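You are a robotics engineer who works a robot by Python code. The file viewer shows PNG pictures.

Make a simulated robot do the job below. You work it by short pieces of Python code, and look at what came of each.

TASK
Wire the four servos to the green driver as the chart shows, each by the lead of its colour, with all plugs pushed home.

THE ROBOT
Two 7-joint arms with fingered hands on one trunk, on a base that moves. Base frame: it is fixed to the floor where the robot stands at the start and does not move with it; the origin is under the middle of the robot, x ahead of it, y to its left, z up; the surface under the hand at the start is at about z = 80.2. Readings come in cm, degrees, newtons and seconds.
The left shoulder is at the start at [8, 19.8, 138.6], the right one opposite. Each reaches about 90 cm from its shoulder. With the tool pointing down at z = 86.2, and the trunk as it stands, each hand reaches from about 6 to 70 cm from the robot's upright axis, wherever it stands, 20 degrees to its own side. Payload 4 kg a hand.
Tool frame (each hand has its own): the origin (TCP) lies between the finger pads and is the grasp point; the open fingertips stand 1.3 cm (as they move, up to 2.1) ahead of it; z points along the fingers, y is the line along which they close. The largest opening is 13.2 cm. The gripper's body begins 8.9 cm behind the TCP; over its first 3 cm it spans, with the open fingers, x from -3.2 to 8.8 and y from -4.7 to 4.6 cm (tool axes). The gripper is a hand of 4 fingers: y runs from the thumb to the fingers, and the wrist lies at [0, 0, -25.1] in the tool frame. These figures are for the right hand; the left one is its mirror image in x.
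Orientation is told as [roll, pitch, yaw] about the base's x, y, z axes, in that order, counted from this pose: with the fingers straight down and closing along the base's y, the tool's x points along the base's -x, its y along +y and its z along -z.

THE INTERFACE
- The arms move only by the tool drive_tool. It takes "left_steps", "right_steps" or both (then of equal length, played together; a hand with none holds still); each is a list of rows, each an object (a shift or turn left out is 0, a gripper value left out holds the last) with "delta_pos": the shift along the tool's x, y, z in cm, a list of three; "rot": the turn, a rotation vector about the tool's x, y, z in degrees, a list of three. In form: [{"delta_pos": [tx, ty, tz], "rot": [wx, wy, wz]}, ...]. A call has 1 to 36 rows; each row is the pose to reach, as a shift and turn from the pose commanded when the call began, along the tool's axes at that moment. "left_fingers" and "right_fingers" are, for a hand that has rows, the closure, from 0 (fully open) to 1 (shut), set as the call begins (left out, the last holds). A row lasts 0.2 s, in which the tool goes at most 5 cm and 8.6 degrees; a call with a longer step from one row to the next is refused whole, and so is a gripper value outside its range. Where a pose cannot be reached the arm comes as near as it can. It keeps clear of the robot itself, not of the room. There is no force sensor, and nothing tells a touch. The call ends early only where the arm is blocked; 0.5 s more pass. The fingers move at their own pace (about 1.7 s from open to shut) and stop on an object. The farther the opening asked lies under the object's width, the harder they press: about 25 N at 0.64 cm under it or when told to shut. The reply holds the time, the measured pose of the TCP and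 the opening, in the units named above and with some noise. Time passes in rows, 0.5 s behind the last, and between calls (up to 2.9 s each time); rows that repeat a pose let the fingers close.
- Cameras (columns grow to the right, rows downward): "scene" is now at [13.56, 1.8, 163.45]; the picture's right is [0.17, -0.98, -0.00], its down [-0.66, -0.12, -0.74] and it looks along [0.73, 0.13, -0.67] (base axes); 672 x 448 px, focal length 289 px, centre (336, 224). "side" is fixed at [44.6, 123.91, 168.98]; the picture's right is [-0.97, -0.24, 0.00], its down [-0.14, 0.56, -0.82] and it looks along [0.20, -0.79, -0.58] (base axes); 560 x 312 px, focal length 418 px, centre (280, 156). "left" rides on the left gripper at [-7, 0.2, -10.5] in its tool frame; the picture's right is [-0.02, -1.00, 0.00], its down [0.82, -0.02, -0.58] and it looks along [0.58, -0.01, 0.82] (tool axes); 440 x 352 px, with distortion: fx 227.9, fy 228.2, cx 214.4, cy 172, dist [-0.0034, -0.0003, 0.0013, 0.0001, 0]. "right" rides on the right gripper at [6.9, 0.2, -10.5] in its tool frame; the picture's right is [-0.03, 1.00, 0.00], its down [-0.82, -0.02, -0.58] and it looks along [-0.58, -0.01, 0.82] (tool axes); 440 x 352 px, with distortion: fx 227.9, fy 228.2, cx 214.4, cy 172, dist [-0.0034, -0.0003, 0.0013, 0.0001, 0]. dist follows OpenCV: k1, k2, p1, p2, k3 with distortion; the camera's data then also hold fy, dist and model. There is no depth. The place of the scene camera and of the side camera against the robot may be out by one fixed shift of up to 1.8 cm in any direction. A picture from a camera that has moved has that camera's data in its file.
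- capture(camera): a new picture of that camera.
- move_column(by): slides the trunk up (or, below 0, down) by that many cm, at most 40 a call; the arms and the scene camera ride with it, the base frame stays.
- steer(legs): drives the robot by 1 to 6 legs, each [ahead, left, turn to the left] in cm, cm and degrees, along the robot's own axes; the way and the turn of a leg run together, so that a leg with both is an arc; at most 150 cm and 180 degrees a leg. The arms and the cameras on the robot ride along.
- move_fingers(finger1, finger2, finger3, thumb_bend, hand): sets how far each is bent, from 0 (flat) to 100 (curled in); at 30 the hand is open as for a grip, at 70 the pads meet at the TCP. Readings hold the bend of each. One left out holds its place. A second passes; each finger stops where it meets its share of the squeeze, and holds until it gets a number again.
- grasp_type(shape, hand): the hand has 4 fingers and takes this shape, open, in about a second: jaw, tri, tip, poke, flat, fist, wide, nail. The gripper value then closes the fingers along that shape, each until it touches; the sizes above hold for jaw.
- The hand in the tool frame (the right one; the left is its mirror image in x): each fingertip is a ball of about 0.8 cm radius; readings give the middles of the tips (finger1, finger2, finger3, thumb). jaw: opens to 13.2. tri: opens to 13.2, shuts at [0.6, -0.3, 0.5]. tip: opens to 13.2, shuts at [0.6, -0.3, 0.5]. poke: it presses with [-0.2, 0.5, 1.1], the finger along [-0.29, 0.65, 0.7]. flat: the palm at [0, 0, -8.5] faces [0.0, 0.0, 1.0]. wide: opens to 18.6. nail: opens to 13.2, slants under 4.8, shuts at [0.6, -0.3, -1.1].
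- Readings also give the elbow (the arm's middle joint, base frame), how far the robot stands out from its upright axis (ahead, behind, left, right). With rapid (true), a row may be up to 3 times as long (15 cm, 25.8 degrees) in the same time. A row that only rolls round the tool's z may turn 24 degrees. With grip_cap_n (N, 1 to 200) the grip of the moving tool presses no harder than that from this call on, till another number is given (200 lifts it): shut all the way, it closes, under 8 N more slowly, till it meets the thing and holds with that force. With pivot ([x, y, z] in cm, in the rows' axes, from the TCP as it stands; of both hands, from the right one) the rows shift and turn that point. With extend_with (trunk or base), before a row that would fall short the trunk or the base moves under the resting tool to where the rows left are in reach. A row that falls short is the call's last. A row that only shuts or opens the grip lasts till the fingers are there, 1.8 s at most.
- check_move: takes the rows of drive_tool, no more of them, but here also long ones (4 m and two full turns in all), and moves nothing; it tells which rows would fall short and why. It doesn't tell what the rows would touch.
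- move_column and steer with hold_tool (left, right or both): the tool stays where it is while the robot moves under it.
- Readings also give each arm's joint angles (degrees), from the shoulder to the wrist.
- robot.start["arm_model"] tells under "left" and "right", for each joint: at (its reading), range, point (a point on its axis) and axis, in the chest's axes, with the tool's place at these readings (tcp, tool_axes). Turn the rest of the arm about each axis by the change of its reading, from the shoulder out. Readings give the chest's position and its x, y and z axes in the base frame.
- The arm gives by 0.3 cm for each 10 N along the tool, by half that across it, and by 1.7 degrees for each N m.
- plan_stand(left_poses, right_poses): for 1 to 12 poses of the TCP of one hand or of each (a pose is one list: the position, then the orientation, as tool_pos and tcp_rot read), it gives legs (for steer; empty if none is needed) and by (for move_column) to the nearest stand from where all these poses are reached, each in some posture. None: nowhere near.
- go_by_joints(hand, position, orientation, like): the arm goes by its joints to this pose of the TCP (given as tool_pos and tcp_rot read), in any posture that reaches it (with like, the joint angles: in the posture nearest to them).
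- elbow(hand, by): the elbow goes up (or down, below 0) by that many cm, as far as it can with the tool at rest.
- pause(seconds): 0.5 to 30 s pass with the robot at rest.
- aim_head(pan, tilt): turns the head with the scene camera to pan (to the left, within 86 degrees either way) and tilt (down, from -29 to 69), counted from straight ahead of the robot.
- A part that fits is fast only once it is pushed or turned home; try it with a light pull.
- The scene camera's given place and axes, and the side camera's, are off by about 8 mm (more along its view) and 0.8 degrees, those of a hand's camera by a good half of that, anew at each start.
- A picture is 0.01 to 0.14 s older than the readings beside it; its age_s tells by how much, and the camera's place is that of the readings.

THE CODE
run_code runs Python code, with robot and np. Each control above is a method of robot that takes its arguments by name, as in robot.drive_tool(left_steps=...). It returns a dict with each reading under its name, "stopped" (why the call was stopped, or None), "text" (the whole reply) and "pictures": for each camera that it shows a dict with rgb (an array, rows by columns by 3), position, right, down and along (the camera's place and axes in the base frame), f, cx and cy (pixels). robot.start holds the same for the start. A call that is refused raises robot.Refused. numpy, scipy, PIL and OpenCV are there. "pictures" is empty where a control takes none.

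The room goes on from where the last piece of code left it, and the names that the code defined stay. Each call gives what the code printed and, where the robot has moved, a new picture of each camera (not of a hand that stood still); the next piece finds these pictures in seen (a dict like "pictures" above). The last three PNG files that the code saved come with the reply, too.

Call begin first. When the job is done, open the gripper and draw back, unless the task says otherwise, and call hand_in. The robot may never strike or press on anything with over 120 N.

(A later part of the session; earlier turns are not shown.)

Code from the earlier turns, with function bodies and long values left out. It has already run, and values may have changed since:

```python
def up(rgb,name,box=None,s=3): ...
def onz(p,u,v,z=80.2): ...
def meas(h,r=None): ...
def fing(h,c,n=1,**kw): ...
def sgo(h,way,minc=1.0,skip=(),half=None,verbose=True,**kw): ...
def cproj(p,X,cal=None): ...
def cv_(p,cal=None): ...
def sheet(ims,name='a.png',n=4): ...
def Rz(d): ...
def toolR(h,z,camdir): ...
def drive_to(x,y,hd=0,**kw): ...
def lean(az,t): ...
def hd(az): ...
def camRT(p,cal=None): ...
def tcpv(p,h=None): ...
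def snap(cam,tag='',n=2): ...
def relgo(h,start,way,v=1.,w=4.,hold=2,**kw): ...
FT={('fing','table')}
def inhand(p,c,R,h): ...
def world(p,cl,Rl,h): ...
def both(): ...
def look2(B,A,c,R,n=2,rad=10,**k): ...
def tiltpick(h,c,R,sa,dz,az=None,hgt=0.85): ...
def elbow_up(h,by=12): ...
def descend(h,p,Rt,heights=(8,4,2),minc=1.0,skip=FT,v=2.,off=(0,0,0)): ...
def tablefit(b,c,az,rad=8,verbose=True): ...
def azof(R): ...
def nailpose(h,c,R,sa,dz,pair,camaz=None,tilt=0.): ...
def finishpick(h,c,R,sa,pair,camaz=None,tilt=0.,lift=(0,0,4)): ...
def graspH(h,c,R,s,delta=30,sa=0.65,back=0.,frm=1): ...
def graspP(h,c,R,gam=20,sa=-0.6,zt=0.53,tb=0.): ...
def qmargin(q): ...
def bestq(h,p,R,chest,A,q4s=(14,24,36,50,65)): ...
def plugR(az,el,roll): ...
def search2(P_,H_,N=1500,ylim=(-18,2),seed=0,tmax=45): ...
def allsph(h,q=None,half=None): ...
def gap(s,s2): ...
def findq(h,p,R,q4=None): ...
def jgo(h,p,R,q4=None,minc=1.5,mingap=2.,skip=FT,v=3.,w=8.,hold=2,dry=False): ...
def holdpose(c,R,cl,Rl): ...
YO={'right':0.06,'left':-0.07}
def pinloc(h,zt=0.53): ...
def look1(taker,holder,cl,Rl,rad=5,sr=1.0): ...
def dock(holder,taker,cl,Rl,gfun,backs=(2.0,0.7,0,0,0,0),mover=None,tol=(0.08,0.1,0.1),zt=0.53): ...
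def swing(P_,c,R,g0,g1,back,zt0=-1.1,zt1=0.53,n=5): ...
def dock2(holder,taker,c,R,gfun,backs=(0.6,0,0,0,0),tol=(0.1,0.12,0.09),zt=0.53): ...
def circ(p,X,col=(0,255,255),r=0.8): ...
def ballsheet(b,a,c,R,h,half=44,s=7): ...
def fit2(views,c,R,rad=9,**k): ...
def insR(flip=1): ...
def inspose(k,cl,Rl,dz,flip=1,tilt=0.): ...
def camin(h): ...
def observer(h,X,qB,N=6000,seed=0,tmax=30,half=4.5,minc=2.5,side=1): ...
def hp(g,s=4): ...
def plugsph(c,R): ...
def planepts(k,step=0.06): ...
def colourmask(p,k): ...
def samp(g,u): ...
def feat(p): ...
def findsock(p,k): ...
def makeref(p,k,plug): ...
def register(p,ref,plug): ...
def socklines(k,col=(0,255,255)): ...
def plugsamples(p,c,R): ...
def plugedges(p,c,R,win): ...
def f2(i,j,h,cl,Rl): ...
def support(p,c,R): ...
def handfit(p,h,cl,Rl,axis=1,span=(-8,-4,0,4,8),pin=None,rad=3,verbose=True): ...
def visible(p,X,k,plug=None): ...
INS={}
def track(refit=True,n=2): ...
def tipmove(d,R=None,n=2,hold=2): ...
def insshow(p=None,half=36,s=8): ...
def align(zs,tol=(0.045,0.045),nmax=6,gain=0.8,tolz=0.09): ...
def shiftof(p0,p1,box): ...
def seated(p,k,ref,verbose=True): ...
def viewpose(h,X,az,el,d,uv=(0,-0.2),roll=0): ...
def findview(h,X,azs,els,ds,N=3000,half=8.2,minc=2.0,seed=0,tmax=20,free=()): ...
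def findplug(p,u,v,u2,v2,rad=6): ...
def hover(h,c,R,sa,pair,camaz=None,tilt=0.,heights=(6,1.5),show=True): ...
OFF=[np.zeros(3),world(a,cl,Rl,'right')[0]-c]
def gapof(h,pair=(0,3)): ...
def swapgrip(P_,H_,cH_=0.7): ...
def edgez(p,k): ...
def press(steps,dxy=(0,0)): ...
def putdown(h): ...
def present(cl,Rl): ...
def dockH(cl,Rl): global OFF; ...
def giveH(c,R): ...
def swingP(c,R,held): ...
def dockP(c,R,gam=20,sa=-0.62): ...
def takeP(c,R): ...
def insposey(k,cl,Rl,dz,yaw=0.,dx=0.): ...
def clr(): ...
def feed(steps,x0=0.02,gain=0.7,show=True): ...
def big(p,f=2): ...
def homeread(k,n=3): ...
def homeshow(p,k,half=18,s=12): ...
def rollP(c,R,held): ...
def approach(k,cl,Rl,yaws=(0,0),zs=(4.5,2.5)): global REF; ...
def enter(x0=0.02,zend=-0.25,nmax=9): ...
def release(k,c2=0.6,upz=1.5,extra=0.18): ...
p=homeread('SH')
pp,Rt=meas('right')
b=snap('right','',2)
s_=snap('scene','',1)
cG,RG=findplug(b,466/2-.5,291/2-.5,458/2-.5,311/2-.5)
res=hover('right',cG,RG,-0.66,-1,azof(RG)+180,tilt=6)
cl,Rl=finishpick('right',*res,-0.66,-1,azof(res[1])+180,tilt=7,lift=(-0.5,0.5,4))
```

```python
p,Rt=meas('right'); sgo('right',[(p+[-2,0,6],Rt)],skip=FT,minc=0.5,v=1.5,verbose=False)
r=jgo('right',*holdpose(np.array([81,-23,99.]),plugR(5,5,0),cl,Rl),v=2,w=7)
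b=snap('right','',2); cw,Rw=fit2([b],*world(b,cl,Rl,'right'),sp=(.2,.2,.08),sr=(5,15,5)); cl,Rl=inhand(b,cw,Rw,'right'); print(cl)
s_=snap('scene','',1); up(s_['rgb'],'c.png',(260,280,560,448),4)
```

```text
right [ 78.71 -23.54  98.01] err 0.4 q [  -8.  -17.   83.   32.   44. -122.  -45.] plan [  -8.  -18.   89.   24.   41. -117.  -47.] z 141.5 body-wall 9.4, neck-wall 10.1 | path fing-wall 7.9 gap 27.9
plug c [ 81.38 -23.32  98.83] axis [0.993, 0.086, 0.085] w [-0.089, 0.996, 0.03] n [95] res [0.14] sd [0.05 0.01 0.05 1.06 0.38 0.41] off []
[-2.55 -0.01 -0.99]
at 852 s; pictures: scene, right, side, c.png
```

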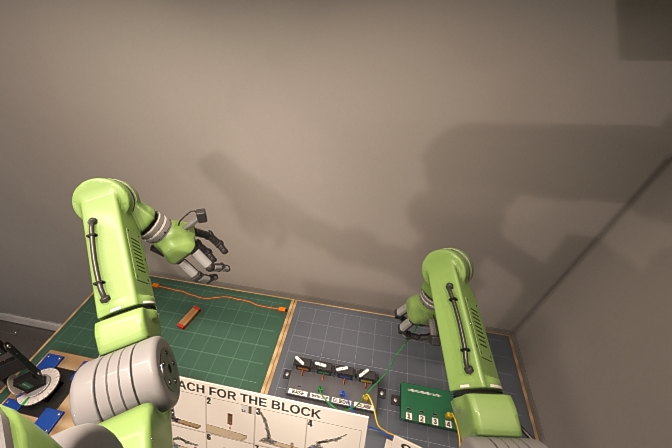

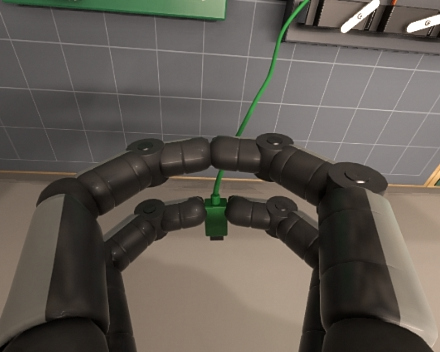

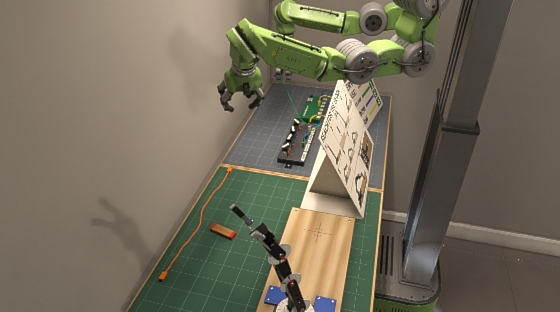

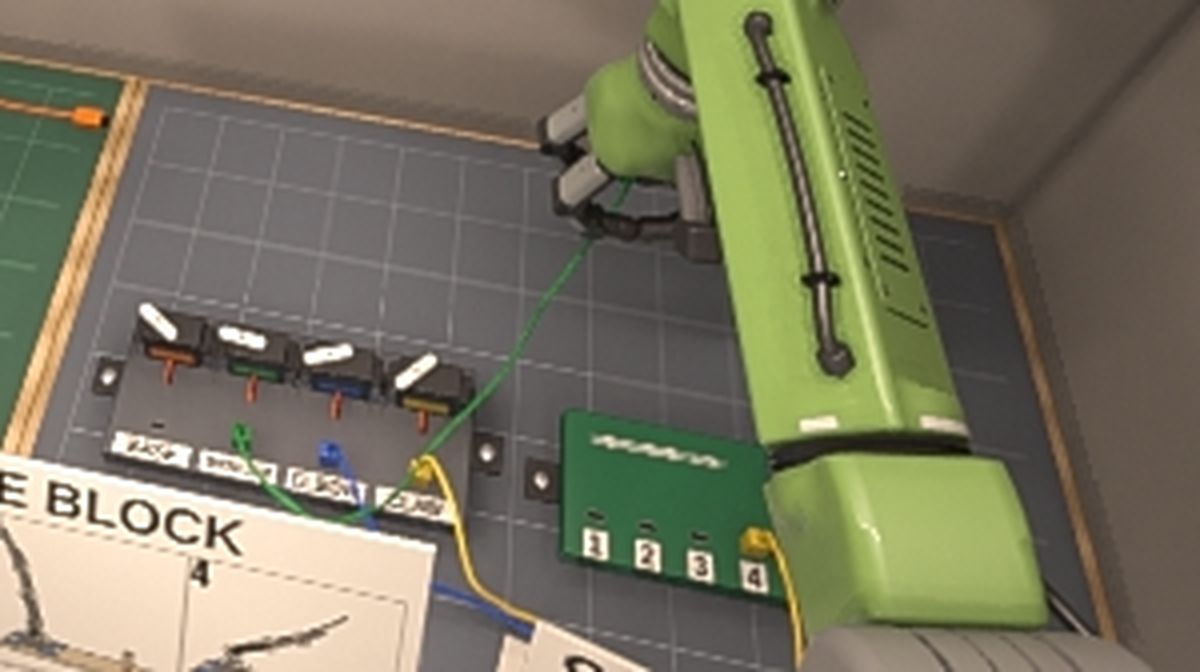

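```python
out=present(cl,Rl)
if out is not None:
    cl,Rl=out; b,a,c,R=dockH(cl,Rl)
```

```text
right [ 77.59 -14.54 102.53] err 0.2 q [ -12.  -30.   75.   67.   52. -112. -139.] plan [ -12.  -36.   88.   54.   49. -106. -145.] z 141.5 upper-chart2 11.2, fing-wall 11.3 | path body-wall 9.6 gap 27.7
left [ 73.11  -5.11 106.63] err 0.3 q [  10.  -12.   93.    3.  112. -140.  118.] plan [   9.  -12.   82.   18.  118. -145.  127.] z 140.83 upper-chart 7.9, fore-chart 8.3 | path upper-chart 6.4 gap 6.2
plug c [ 76.72 -12.29 104.14] axis [-0.222, 0.913, 0.343] w [-0.938, -0.104, -0.33] n [98, 106] res [0.14, 0.23] sd [0.04 0.01 0.04 0.53 0.22 0.34] off [[-0.05, -0.05, 0.2]]
[-2.61  0.03 -0.95] [[-1.0, -0.03, 0.07], [-0.03, 1.0, 0.03], [-0.07, 0.03, -1.0]]
[(6.210006301211469, 'fing', 'fing')]
 back 3 pinch [ 3.71 -0.03 -0.04] vis-kin [ 0.04 -0.07  0.16]
 back 1.2 pinch [ 1.83 -0.1  -0.07] vis-kin [-0.02 -0.17  0.2 ]
 back 0.5 pinch [1.06 0.09 0.01] vis-kin [-0.02 -0.11  0.15]
 back 0 pinch [ 0.61  0.1  -0.05] vis-kin [ 0.03 -0.13  0.14]
[(0.20005405420945632, 'fing', 'fing'), (3.7144679258595685, 'fing', 'body')]
at 866 s; pictures: scene, right, left, side, b.png, a.png
```

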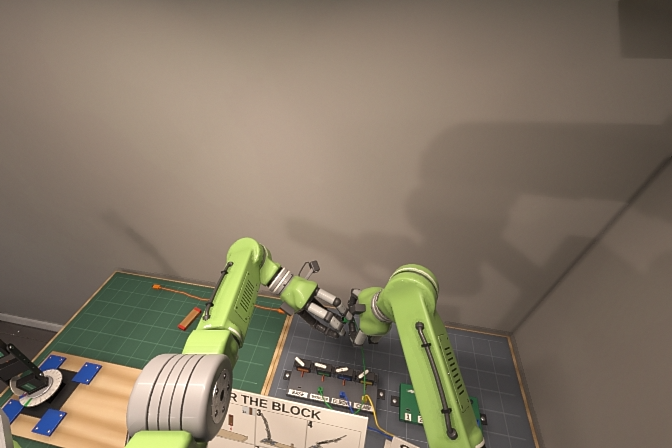

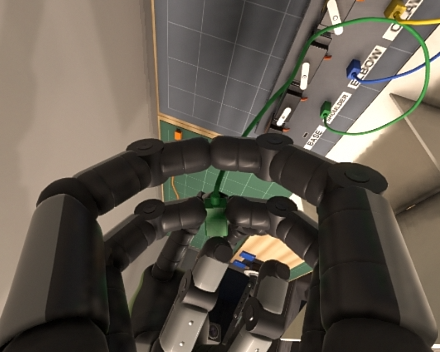

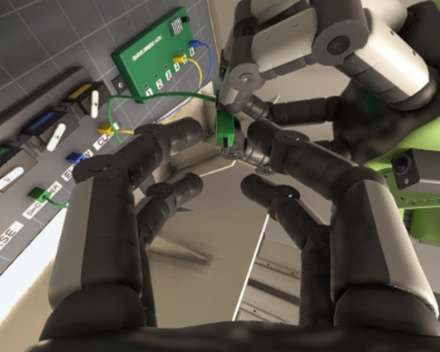

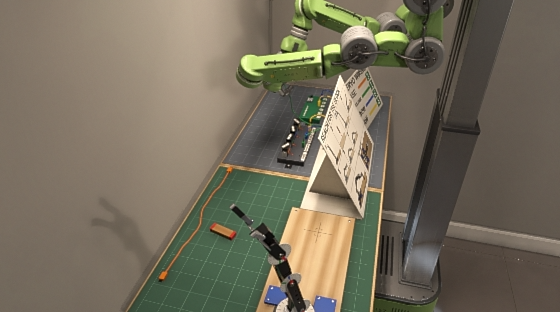

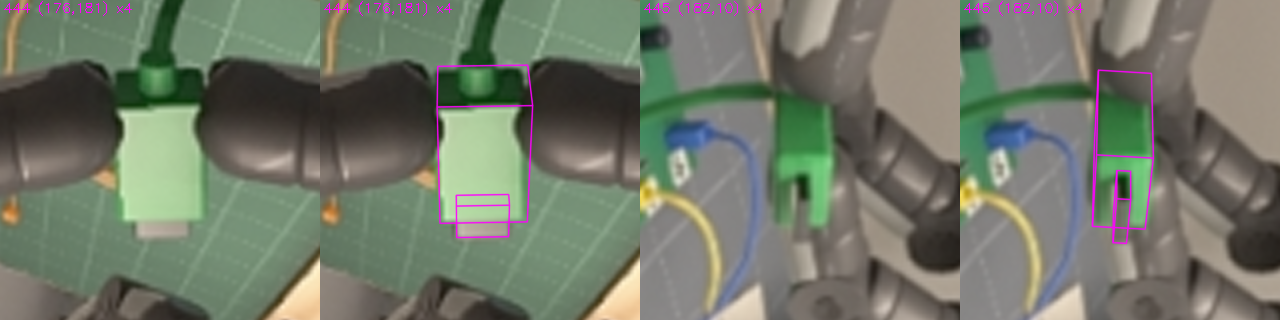

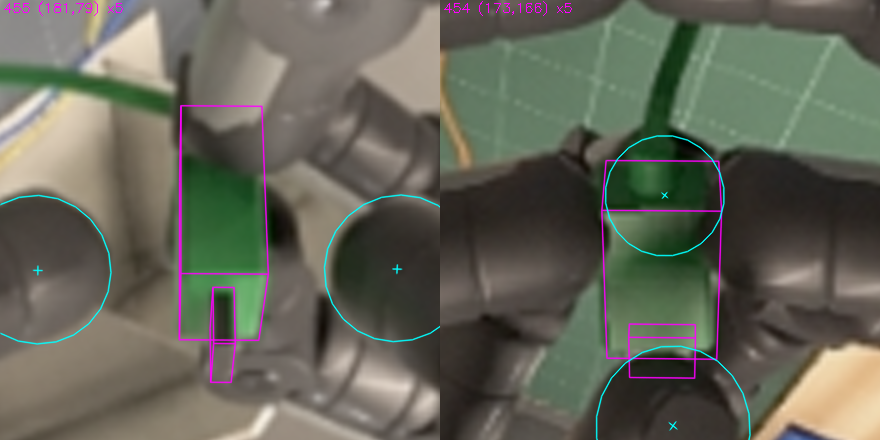

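```python
o=giveH(c,R)
if o is not None:
    c,R,held=o; o=rollP(c,R,held)
b=snap('right','',2); a=snap('left','',2); sheet([big(b),big(a)],'a.png')
```

```text
[[-1.76, 1.05, 0.51], [1.82, 0.61, 0.31], [1.74, -0.86, 0.28], [-1.77, -1.01, 0.5]]
left holds: pinch [ 0.64  0.18 -0.07] support 5.8912224769592285
right [ 76.51 -13.76 106.08] err 0.3 q [   9.  -19.   89.   14.  106. -121.   12.] plan [   9.  -17.   84.   18.  106. -121.   13.] z 141.45 fing-wall 10.6, neck-wall 11.3 | path fing-wall 10.4 gap 2.9
right [ 76.33  -9.26 104.48] [86.1 72.1  6.8] q [   5.    4.   53.   13.  131. -131.    9.] pred [   5.    9.   53.    2.  129. -130.    2.] z 141.55 | neck-wall 7.9, upper-chart2 8.4, fore-wall 8.7
[(2.0516544674807875, 'fing', 'fing')] [-0.19  0.08  0.24]
at 884 s; pictures: scene, right, left, side, b.png, a.png
```

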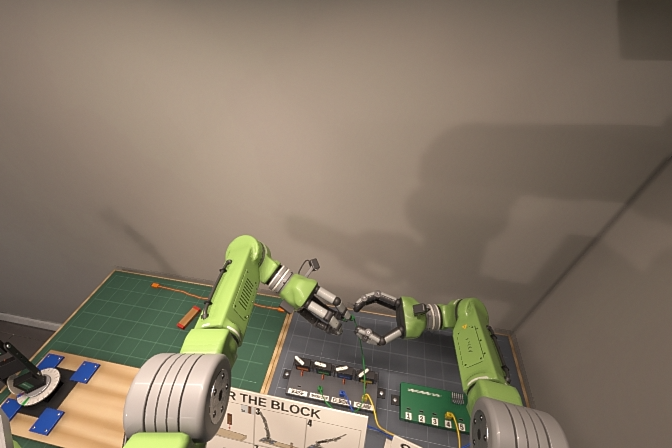

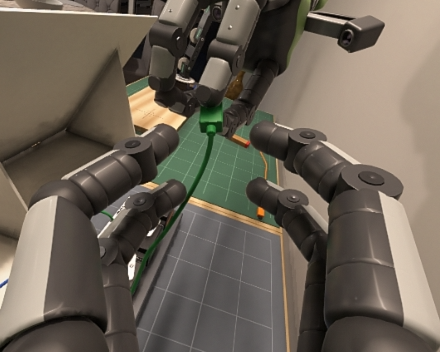

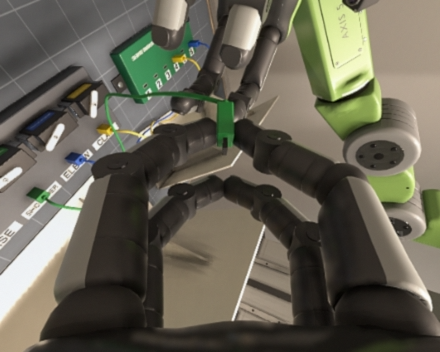

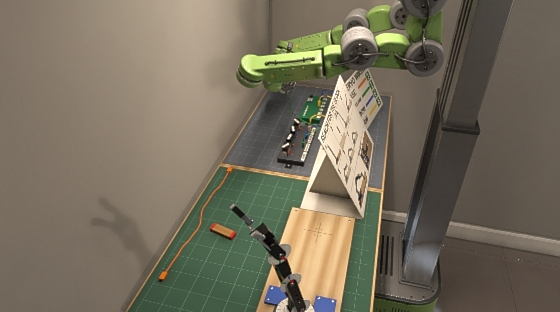

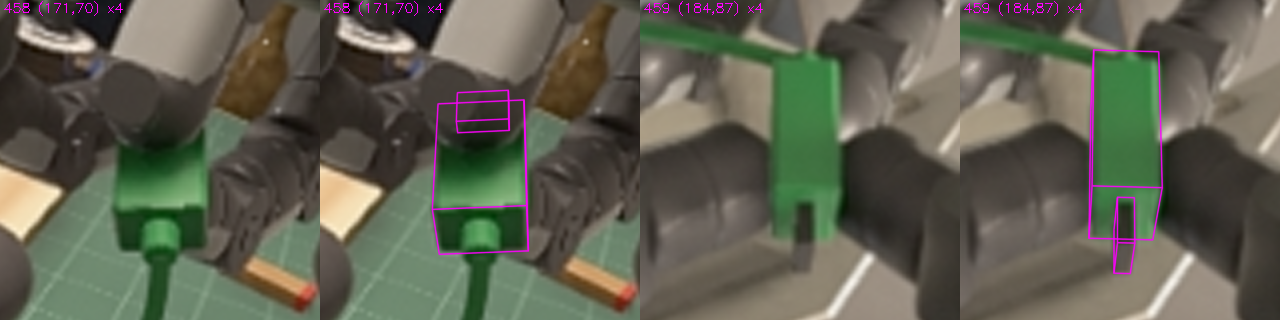

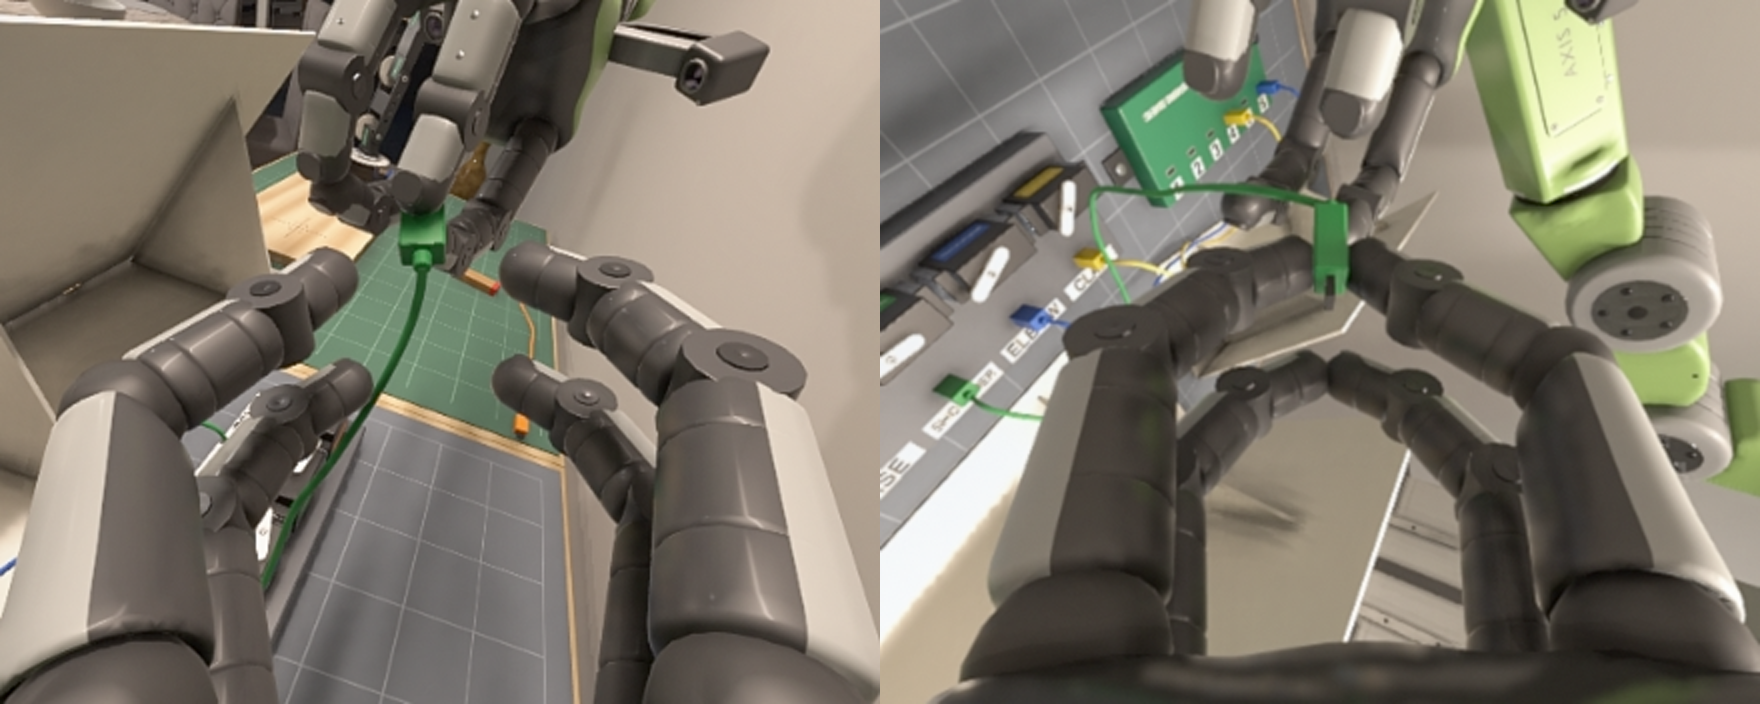

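```python
c,R=o
Lc=np.array([(440,205),(420,199),(400,193),(370,190),(320,187),(270,187),(220,190)])/2-.25
def ray(p,u,v):
    o_=camRT(p)[1]; X=onz(cv_(p),u,v,85.); d=X-o_; return o_,d/np.linalg.norm(d)
from scipy.spatial import cKDTree
dense=np.vstack([np.linspace(Lc[i],Lc[i+1],40) for i in range(len(Lc)-1)]); T_=cKDTree(dense)
for u,v in np.array([(421,285),(417,305),(410,327),(403,345),(383,387),(360,420),(335,455)])/2-.25:
    o_,d=ray(b,u,v); P_=o_+np.arange(9,22,.03)[:,None]*d; e=T_.query(cproj(a,P_+OFF[1]))[0]; print((R.T@(P_[e.argmin()]-c)).round(2),e.min().round(2))
```

```text
Traceback (most recent call last):
  File "code176", line 4, in ray
    o_=camRT(p)[1]; X=onz(cv_(p),u,v,85.); d=X-o_; return o_,d/np.linalg.norm(d)
                      ~~~^^^^^^^^^^^^^^^^
  File "code2", line 15, in onz
    o,d=ray(p,u,v); return o+d*(z-o[2])/d[2]
        ~~~^^^^^^^
  File "code176", line 4, in ray
    o_=camRT(p)[1]; X=onz(cv_(p),u,v,85.); d=X-o_; return o_,d/np.linalg.norm(d)
       ~~~~~^^^
  File "code35", line 6, in camRT
    R=np.stack([p['right'],p['down'],p['along']],1); R=Rot.from_matrix(R).as_matrix(); t=np.array(p['position'],float)
                                                       ~~~~~~~~~~~~~~~^^^
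RecursionError: maximum recursion depth exceeded
at 884 s; pictures: none, as the robot has not moved
```

```python
import linecache,re
found=[]
for i in range(1,176):
    L=linecache.getlines('code%d'%i)
    for j,l in enumerate(L):
        if l.startswith('def ray('):
            k=j+1
            while k<len(L) and L[k].startswith(' '): k+=1
            found.append((i,''.join(L[j:k])))
print(found)
exec(found[-1][1],globals())
print(onz(cv_(b),200,300,80.25))
```

```text
[(2, "def ray(p,u,v):\n    fx=p['f']; fy=p.get('fy',fx)\n    x=(u-p['cx'])/fx; y=(v-p['cy'])/fy\n    if 'dist' in p:\n        K=np.array([[fx,0,p['cx']],[0,fy,p['cy']],[0,0,1.]])\n        x,y=cv2.undistortPoints(np.array([[[u,v]]],float),K,np.array(p['dist'],float))[0,0]\n    d=x*np.array(p['right'])+y*np.array(p['down'])+np.array(p['along'])\n    return np.array(p['position'],float),d/np.linalg.norm(d)\n")]
[80.53 -4.3  80.25]
at 884 s; pictures: none, as the robot has not moved
```

```python
for u,v in np.array([(421,285),(417,305),(410,327),(403,345),(383,387),(360,420),(335,455)])/2-.25:
    o_,d=ray(cv_(b),u,v); P_=o_+np.arange(9,22,.03)[:,None]*d; e=T_.query(cproj(a,P_+OFF[1]))[0]; print((R.T@(P_[e.argmin()]-c)).round(2),e.min().round(2))
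for g in (20,12,5):
    pw,Rw=graspP('right',c,R,g,-0.62); print(g,R.T@(pw+Rw@np.array([-1.8,0,0.3])-c))
```

```text
[-1.66  0.08 -0.65] 0.13
[-1.98  0.23 -1.17] 0.07
[-2.34  0.48 -1.75] 0.22
[-2.61  0.74 -2.31] 0.17
[-3.38  1.49 -3.56] 0.1
[-4.15  2.32 -4.35] 0.18
[-5.02  3.23 -5.17] 0.15
20 [-2.07 -0.   -3.3 ]
12 [-1.59  0.   -3.47]
5 [-1.16  0.   -3.57]
at 884 s; pictures: none, as the robot has not moved
```

```python
pw,Rw=graspP('right',c,R,19,-0.62-0.3); relgo('right',tcpv(b),[(pw-Rw@np.array([0,YO['right'],0]),Rw)],v=0.5,w=3)
b,a,c,R=look2('right','left',c,R,rad=7); fing('right',0.82)
b,a,c,R=dock2('left','right',c,R,lambda c,R,back:graspP('right',c,R,19,-0.62-back),backs=(0,0,0,0))
ballsheet(b,a,c,R,'right',half=44,s=5)
```

```text
back 0 pinch [-0.69  0.07 -0.  ] held [-2.24 -0.11  0.9 ] off [-0.07 -0.06  0.14]
at 888 s; pictures: scene, right, side, a.png
```

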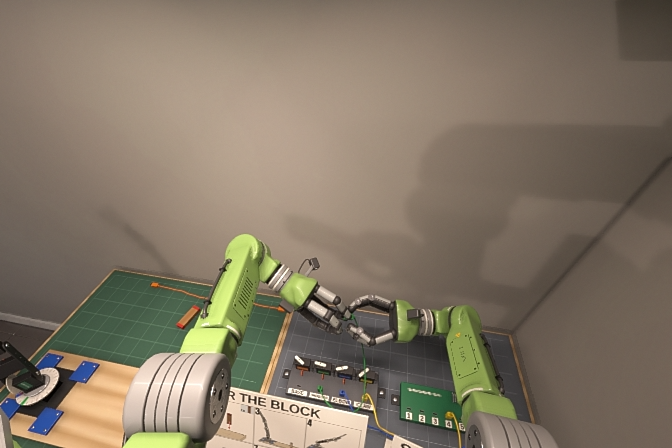

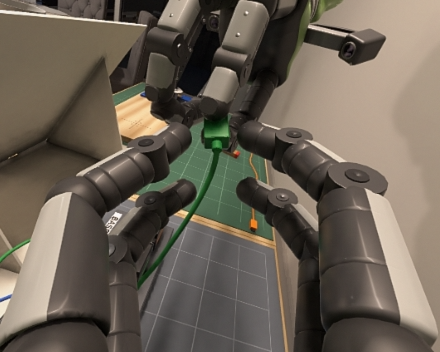

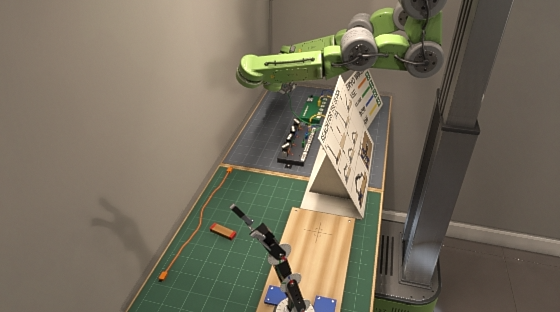

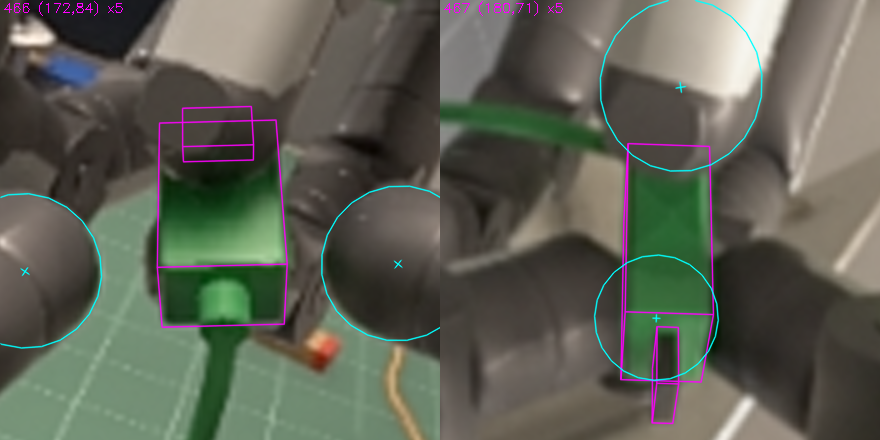

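```python
cl,Rl=takeP(c,R)
r=jgo('right',[71,-25,99],toolR('right',lean(-10,15),hd(5)),v=2.5,w=7)
sgo('right',[insposey(2,cl,Rl,10,0,0.5)],skip=FT,v=1.5,hold=2)
b=snap('right','',2); handfit(b,'right',cl,Rl); up(big(b,1),'a.png',s=2); s_=snap('scene','',1); up(s_['rgb'],'c.png',(260,280,560,448),4)
```

```text
[[1.79, 1.24, 0.53], [-1.8, 0.5, 0.15], [-1.77, -0.58, 0.2], [1.91, -1.12, 0.43]]
two views: gamma 18.3 [2.05 0.14 1.01] pinch [-0.53  0.09 -0.08]
grip: gamma 18.4 yaw -1.8 roll 0.7 pinch [-0.54  0.1  -0.09] support 7.22
left [ 80.14  12.19 109.89] err 0.3 q [  19.  -23.   82.   60.   79. -135.   82.] plan [  19.  -27.   89.   54.   76. -130.   78.] z 140.84 fing-wall 8.8, upper-chart 9.3 | path fing-wall 8.7 gap 5.8
right [ 71.08 -25.08  99.02] err 0.1 q [  -6.  -23.   96.   22.   59. -141.  146.] plan [  -6.  -21.   89.   30.   65. -148.  152.] z 140.84 cam-wall 10.5, neck-wall 11.6 | path upper-chart2 6.3 gap 15.0
right [ 65.11 -27.12  95.83] [  1.4 -18.3 179.1] q [  -6.  -37.   96.   33.   58. -144.  153.] pred [  -5.  -36.   95.   34.   59. -145.  154.] z 140.84 | fing-chart2 8.8, body-chart2 10.8, fing-driver 11.5
grip: gamma 17.9 yaw -1.2 roll 0.8 pinch [-0.55  0.07 -0.1 ] support 7.65
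at 904 s; pictures: scene, right, left, side, b.png, a.png, c.png
```

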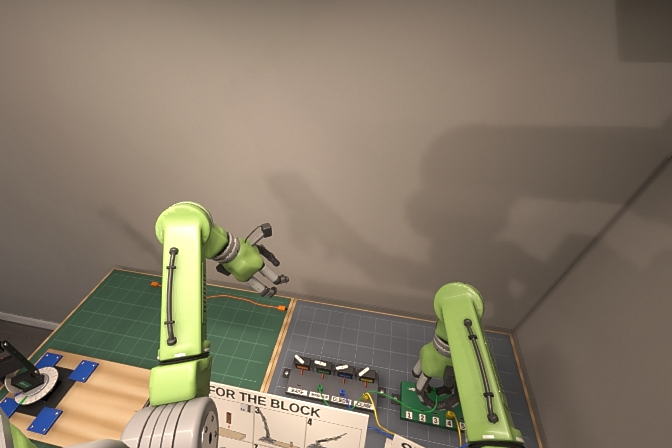

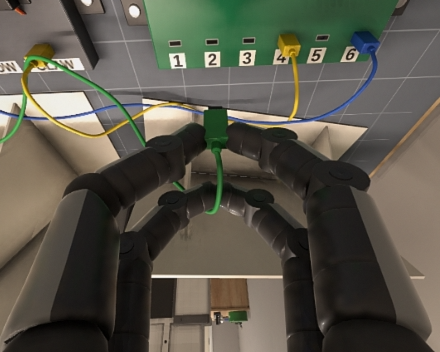

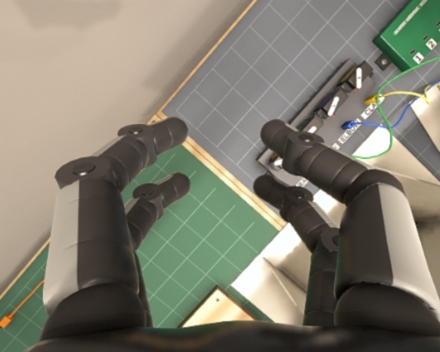

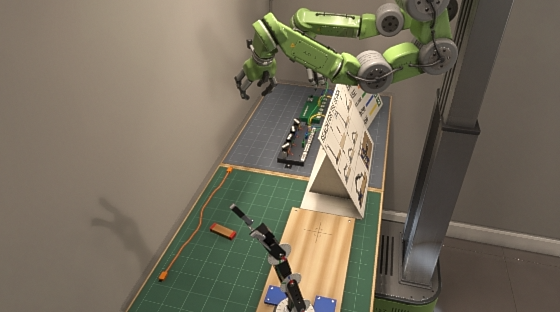

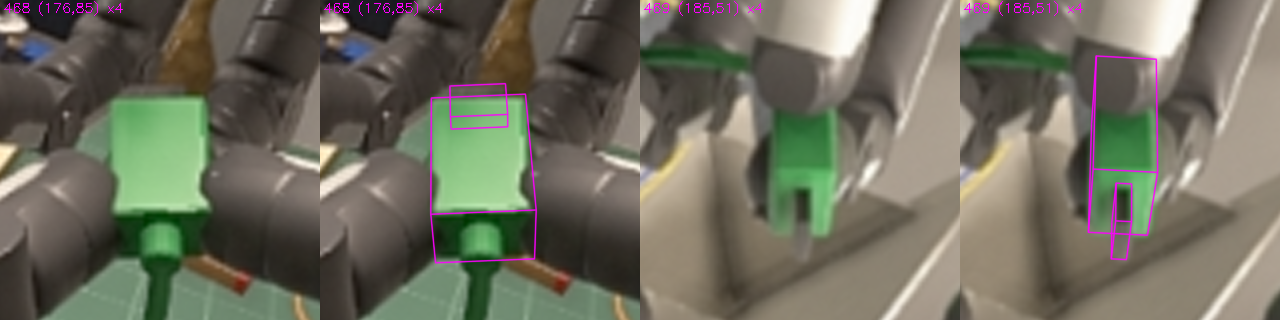

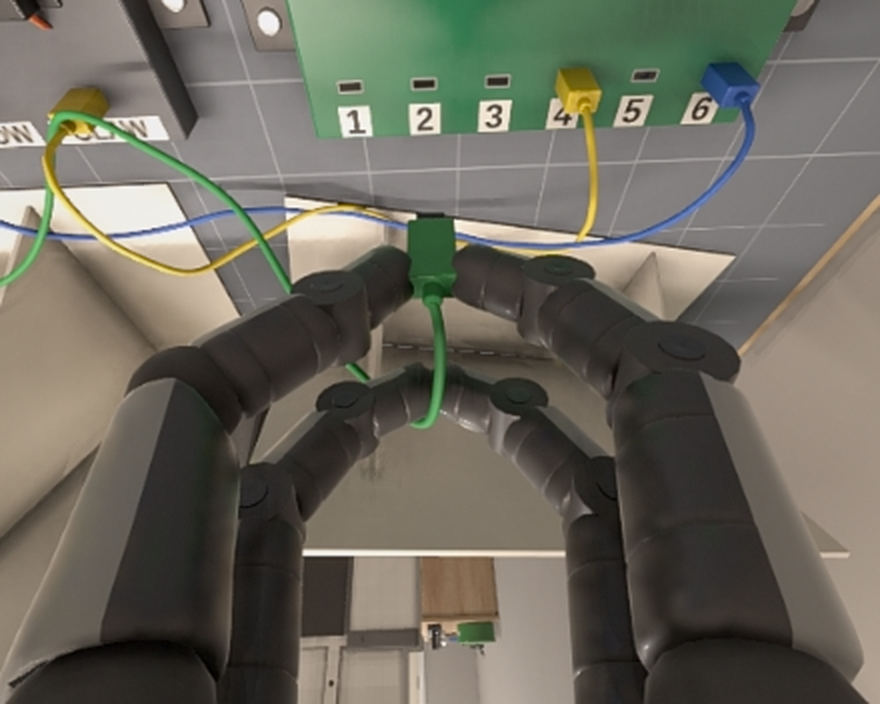

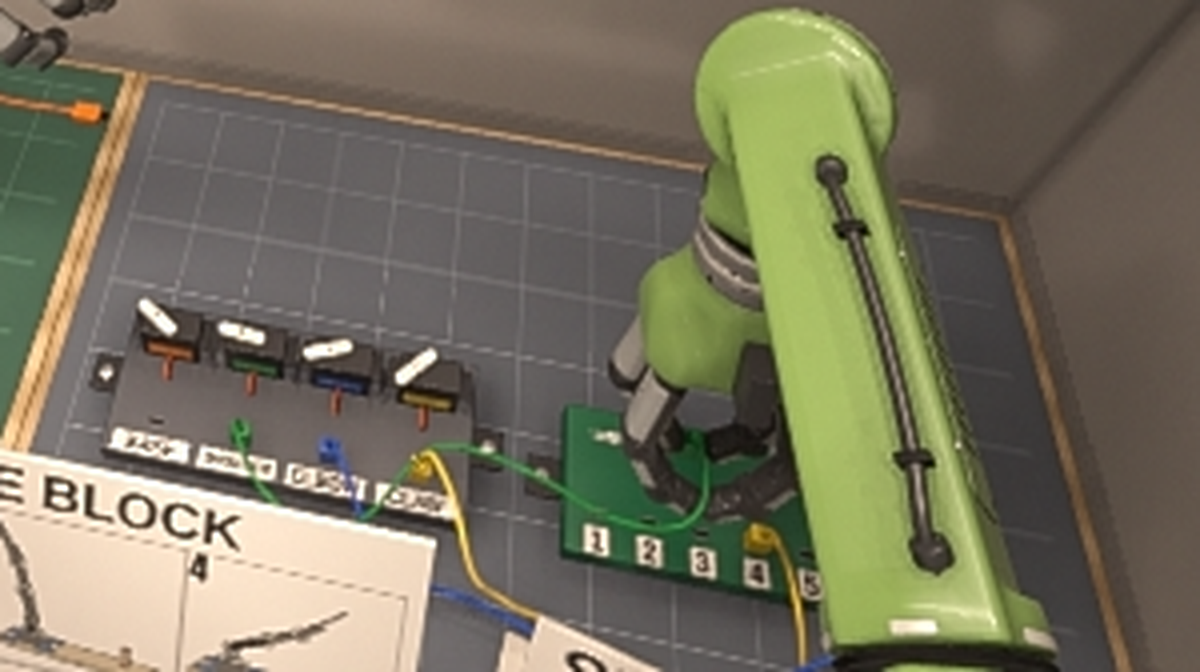

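```python
cl,Rl=handfit(b,'right',cl,Rl); clG,RlG=cl.copy(),Rl.copy()
cl,Rl=approach(1,cl,Rl)
```

```text
grip: gamma 17.9 yaw -1.2 roll 0.8 pinch [-0.55  0.07 -0.1 ] support 7.65
right [ 64.11 -24.01  90.31] [  1.  -17.8 179.7] q [ -11.  -34.   86.   36.   51. -132.  149.] pred [ -11.  -33.   84.   36.   51. -133.  150.] z 140.81 | fing-driver 6.0, fing-chart2 6.2, fing-servo 7.8
grip: gamma 17.9 yaw -1.2 roll 1.0 pinch [-0.55  0.07 -0.09] support 7.98
slot offset [0.09 0.   0.  ] contrast 62.1 ref points 2849
tip [-0.11  0.05  4.49] sight [-3.54 -0.02] tilt x,y [0.2 0.3] yaw 0.0 reg 1.00 [-0.09 -0.    0.  ] z 140.81
grip: gamma 17.8 yaw -1.3 roll 1.2 pinch [-0.55  0.07 -0.09] support 8.15
slot offset [-0.04  0.06  0.  ] contrast 60.0 ref points 2401
tip [-0.   -0.07  2.48] sight [-1.91 -0.13] tilt x,y [-0.1 -0.1] yaw -0.2 reg 1.00 [ 0.04 -0.06 -0.  ] z 140.81
tip [ 0.   -0.03  1.18] sight [-0.9  -0.06] tilt x,y [-0.  -0.1] yaw -0.3 reg 0.99 [0.03 0.04 0.1 ] z 140.81
tip [-0.21  0.02  0.38] sight [-0.5   0.01] tilt x,y [-0.  -0.1] yaw -0.2 reg 0.99 [ 0.13 -0.01  0.09] z 140.81
  q [ -11.  -30.   78.   35.   46. -125.  145.] fing-driver 1.8, fing-chart2 4.9, fing-servo 5.3
at 909 s; pictures: scene, right, side, d.png
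```

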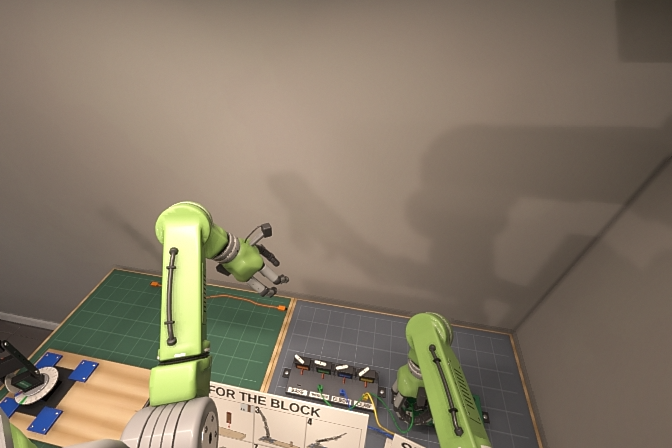

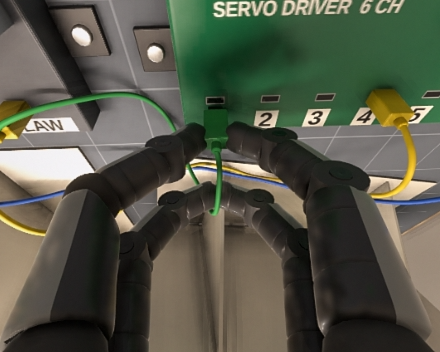

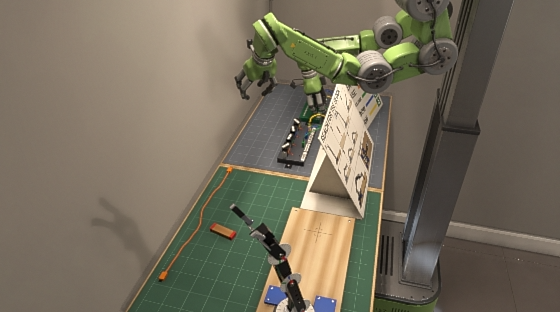

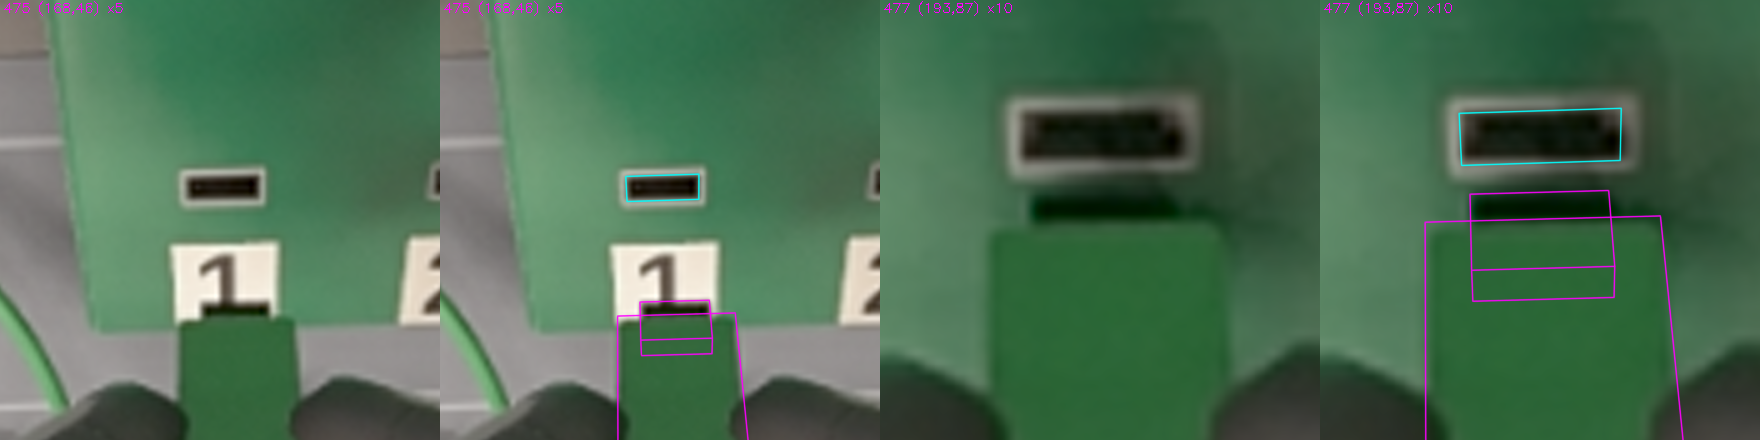

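```python
def enter(x0=0.02,zend=-0.25,nmax=9):
    im=[]
    for i in range(nmax):
        e=INS['e']
        if e[2]<zend: break
        good=abs(e[0]-x0)<0.08 and abs(e[1])<0.075
        dz=-0.15 if (good or e[2]<-0.1) else -np.clip(e[2]-0.15,-0.12,0.15)
        tipmove([np.clip((x0-e[0])*.7,-.15,.15),np.clip(-e[1]*.7,-.15,.15),dz],n=2); track(refit=False); im.append(insshow(half=22,s=7))
    sheet(sum(im[-3:],[]),'a.png',n=6)
enter()
```

```text
tip [0.04 0.05 0.23] sight [-0.14  0.04] tilt x,y [-0.3  0.3] yaw 0.1 reg 0.98 [ 0.01 -0.    0.04] z 140.81
tip [ 0.04 -0.06  0.09] sight [-0.03 -0.06] tilt x,y [-0.2  0.2] yaw 0.1 reg 0.98 [-0.01 -0.01 -0.01] z 140.81
tip [ 0.05 -0.05 -0.09] sight [ 0.12 -0.04] tilt x,y [-0.2  0.1] yaw -0.0 reg 0.98 [0.03 0.04 0.05] z 140.81
tip [ 0.07  0.02 -0.14] sight [0.18 0.03] tilt x,y [-0.   0.2] yaw -0.1 reg 0.98 [0.01 0.01 0.1 ] z 140.81
tip [ 0.04  0.09 -0.27] sight [0.25 0.1 ] tilt x,y [-0.1  0.1] yaw 0.0 reg 0.98 [0.06 0.08 0.01] z 140.81
at 913 s; pictures: scene, right, side, a.png
```

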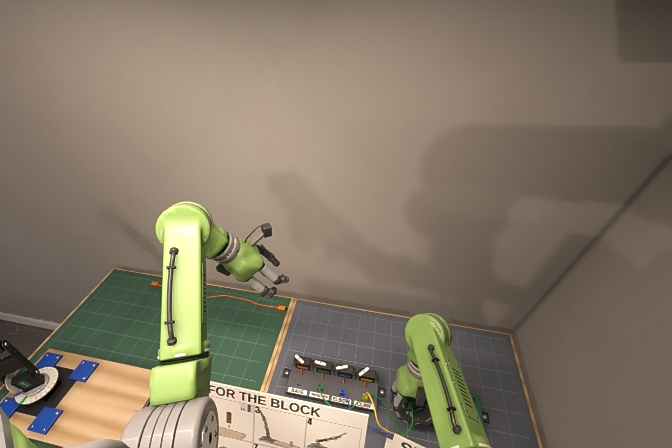

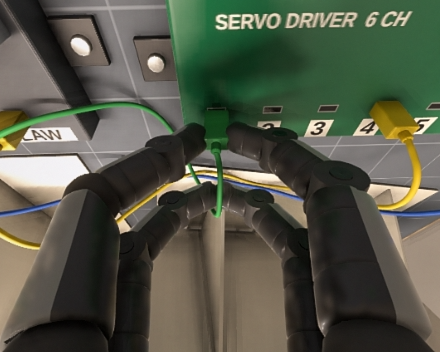

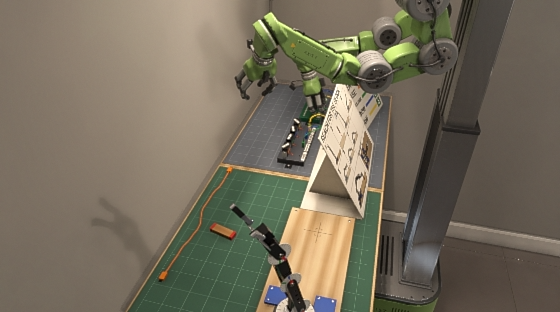

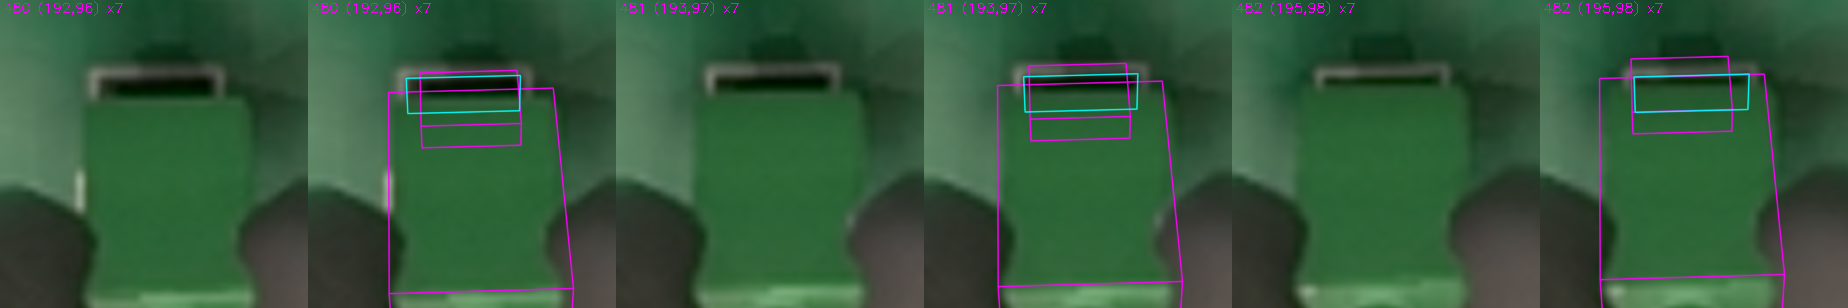

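```python
feed([0.2,0.2],x0=0.0,show=False); feed([0.2,0.2,0.2],x0=0.0)
```

```text
tip [ 0.06  0.08 -0.34] sight [0.32 0.09] tilt x,y [0.1 0.2] yaw 0.1 reg 0.99 [ 0.05 -0.11  0.06] z 140.81
   edges [0.24 0.36]
tip [ 0.07  0.06 -0.49] sight [0.45 0.07] tilt x,y [0.  0.3] yaw 0.0 reg 0.99 [ 0.07 -0.05  0.08] z 140.81
   edges [0.23 0.19]
tip [ 0.02  0.02 -0.6 ] sight [0.48 0.03] tilt x,y [0.1 0.3] yaw 0.1 reg 0.97 [0.   0.05 0.1 ] z 140.81
   edges [0.15 0.15]
tip [ 0.04 -0.01 -0.71] sight [0.59 0.01] tilt x,y [0.2 0.3] yaw 0.0 reg 0.98 [0.15 0.13 0.02] z 140.78
   edges [0.06 0.03]
tip [ 0.12  0.01 -0.77] sight [0.7  0.03] tilt x,y [0.4 0.3] yaw 0.1 reg 0.98 [-0.01  0.06  0.07] z 140.87
   edges [ 0.02 -0.06]
at 918 s; pictures: scene, right, side, a.png
```

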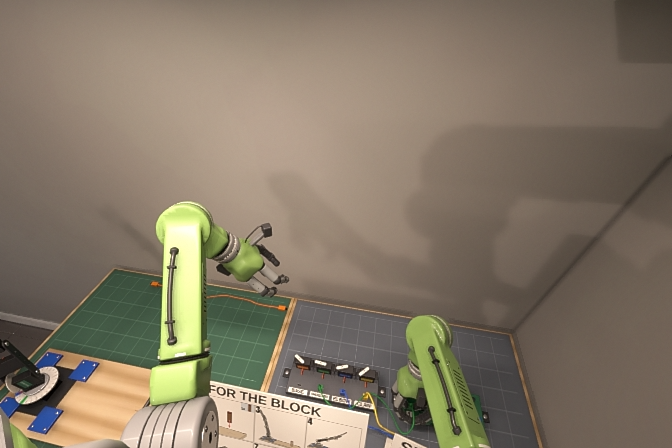

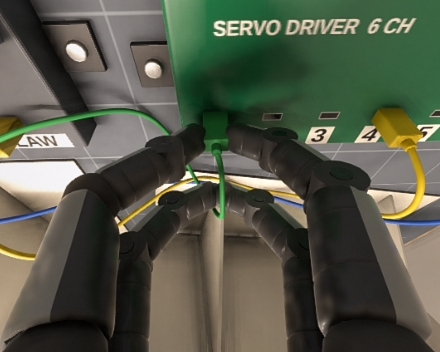

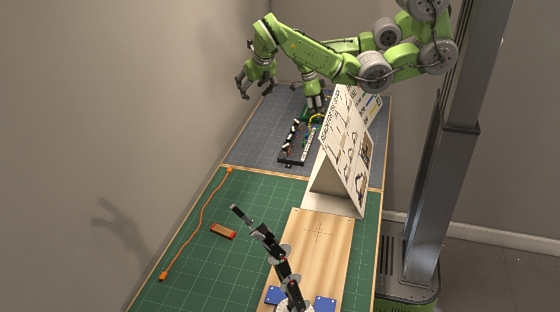

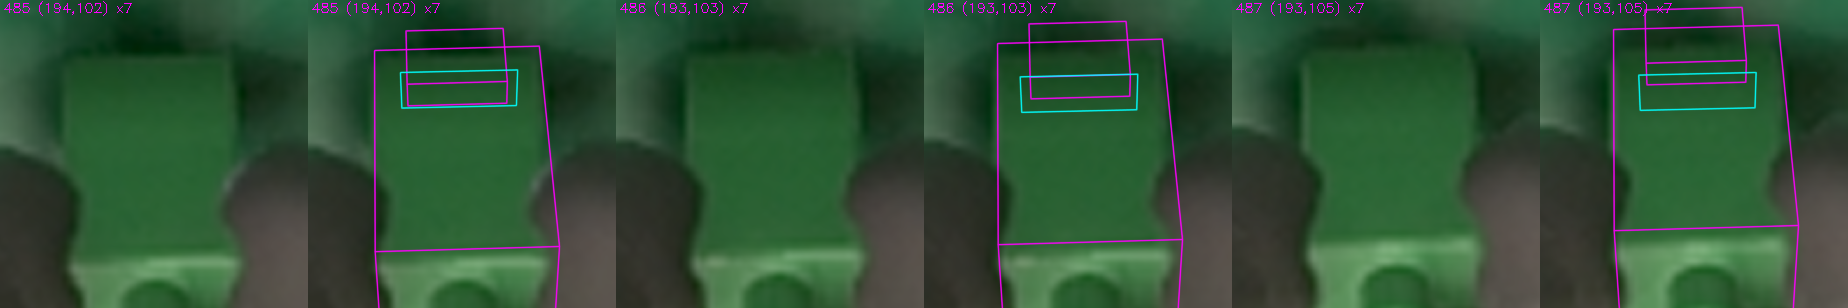

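```python
feed([0.2],x0=0.0,show=False); release(1,c2=0.6,upz=1.0)
```

```text
tip [ 0.1  -0.   -0.85] sight [0.74 0.02] tilt x,y [0.5 0.2] yaw 0.0 reg 0.97 [0.14 0.05 0.04] z 140.87
   edges [-0.01 -0.08]
tip [ 0.15  0.01 -0.93] sight [0.84 0.02] tilt x,y [0.7 0.3] yaw -0.0 reg 0.97 [0.03 0.05 0.05] z 140.87
   edges [ 0.01 -0.08]
1 edges [ 0.03 -0.05] reg 0.98
1 edges [ 0.02 -0.05] reg 0.96
at 924 s; pictures: scene, right, side, b.png
```

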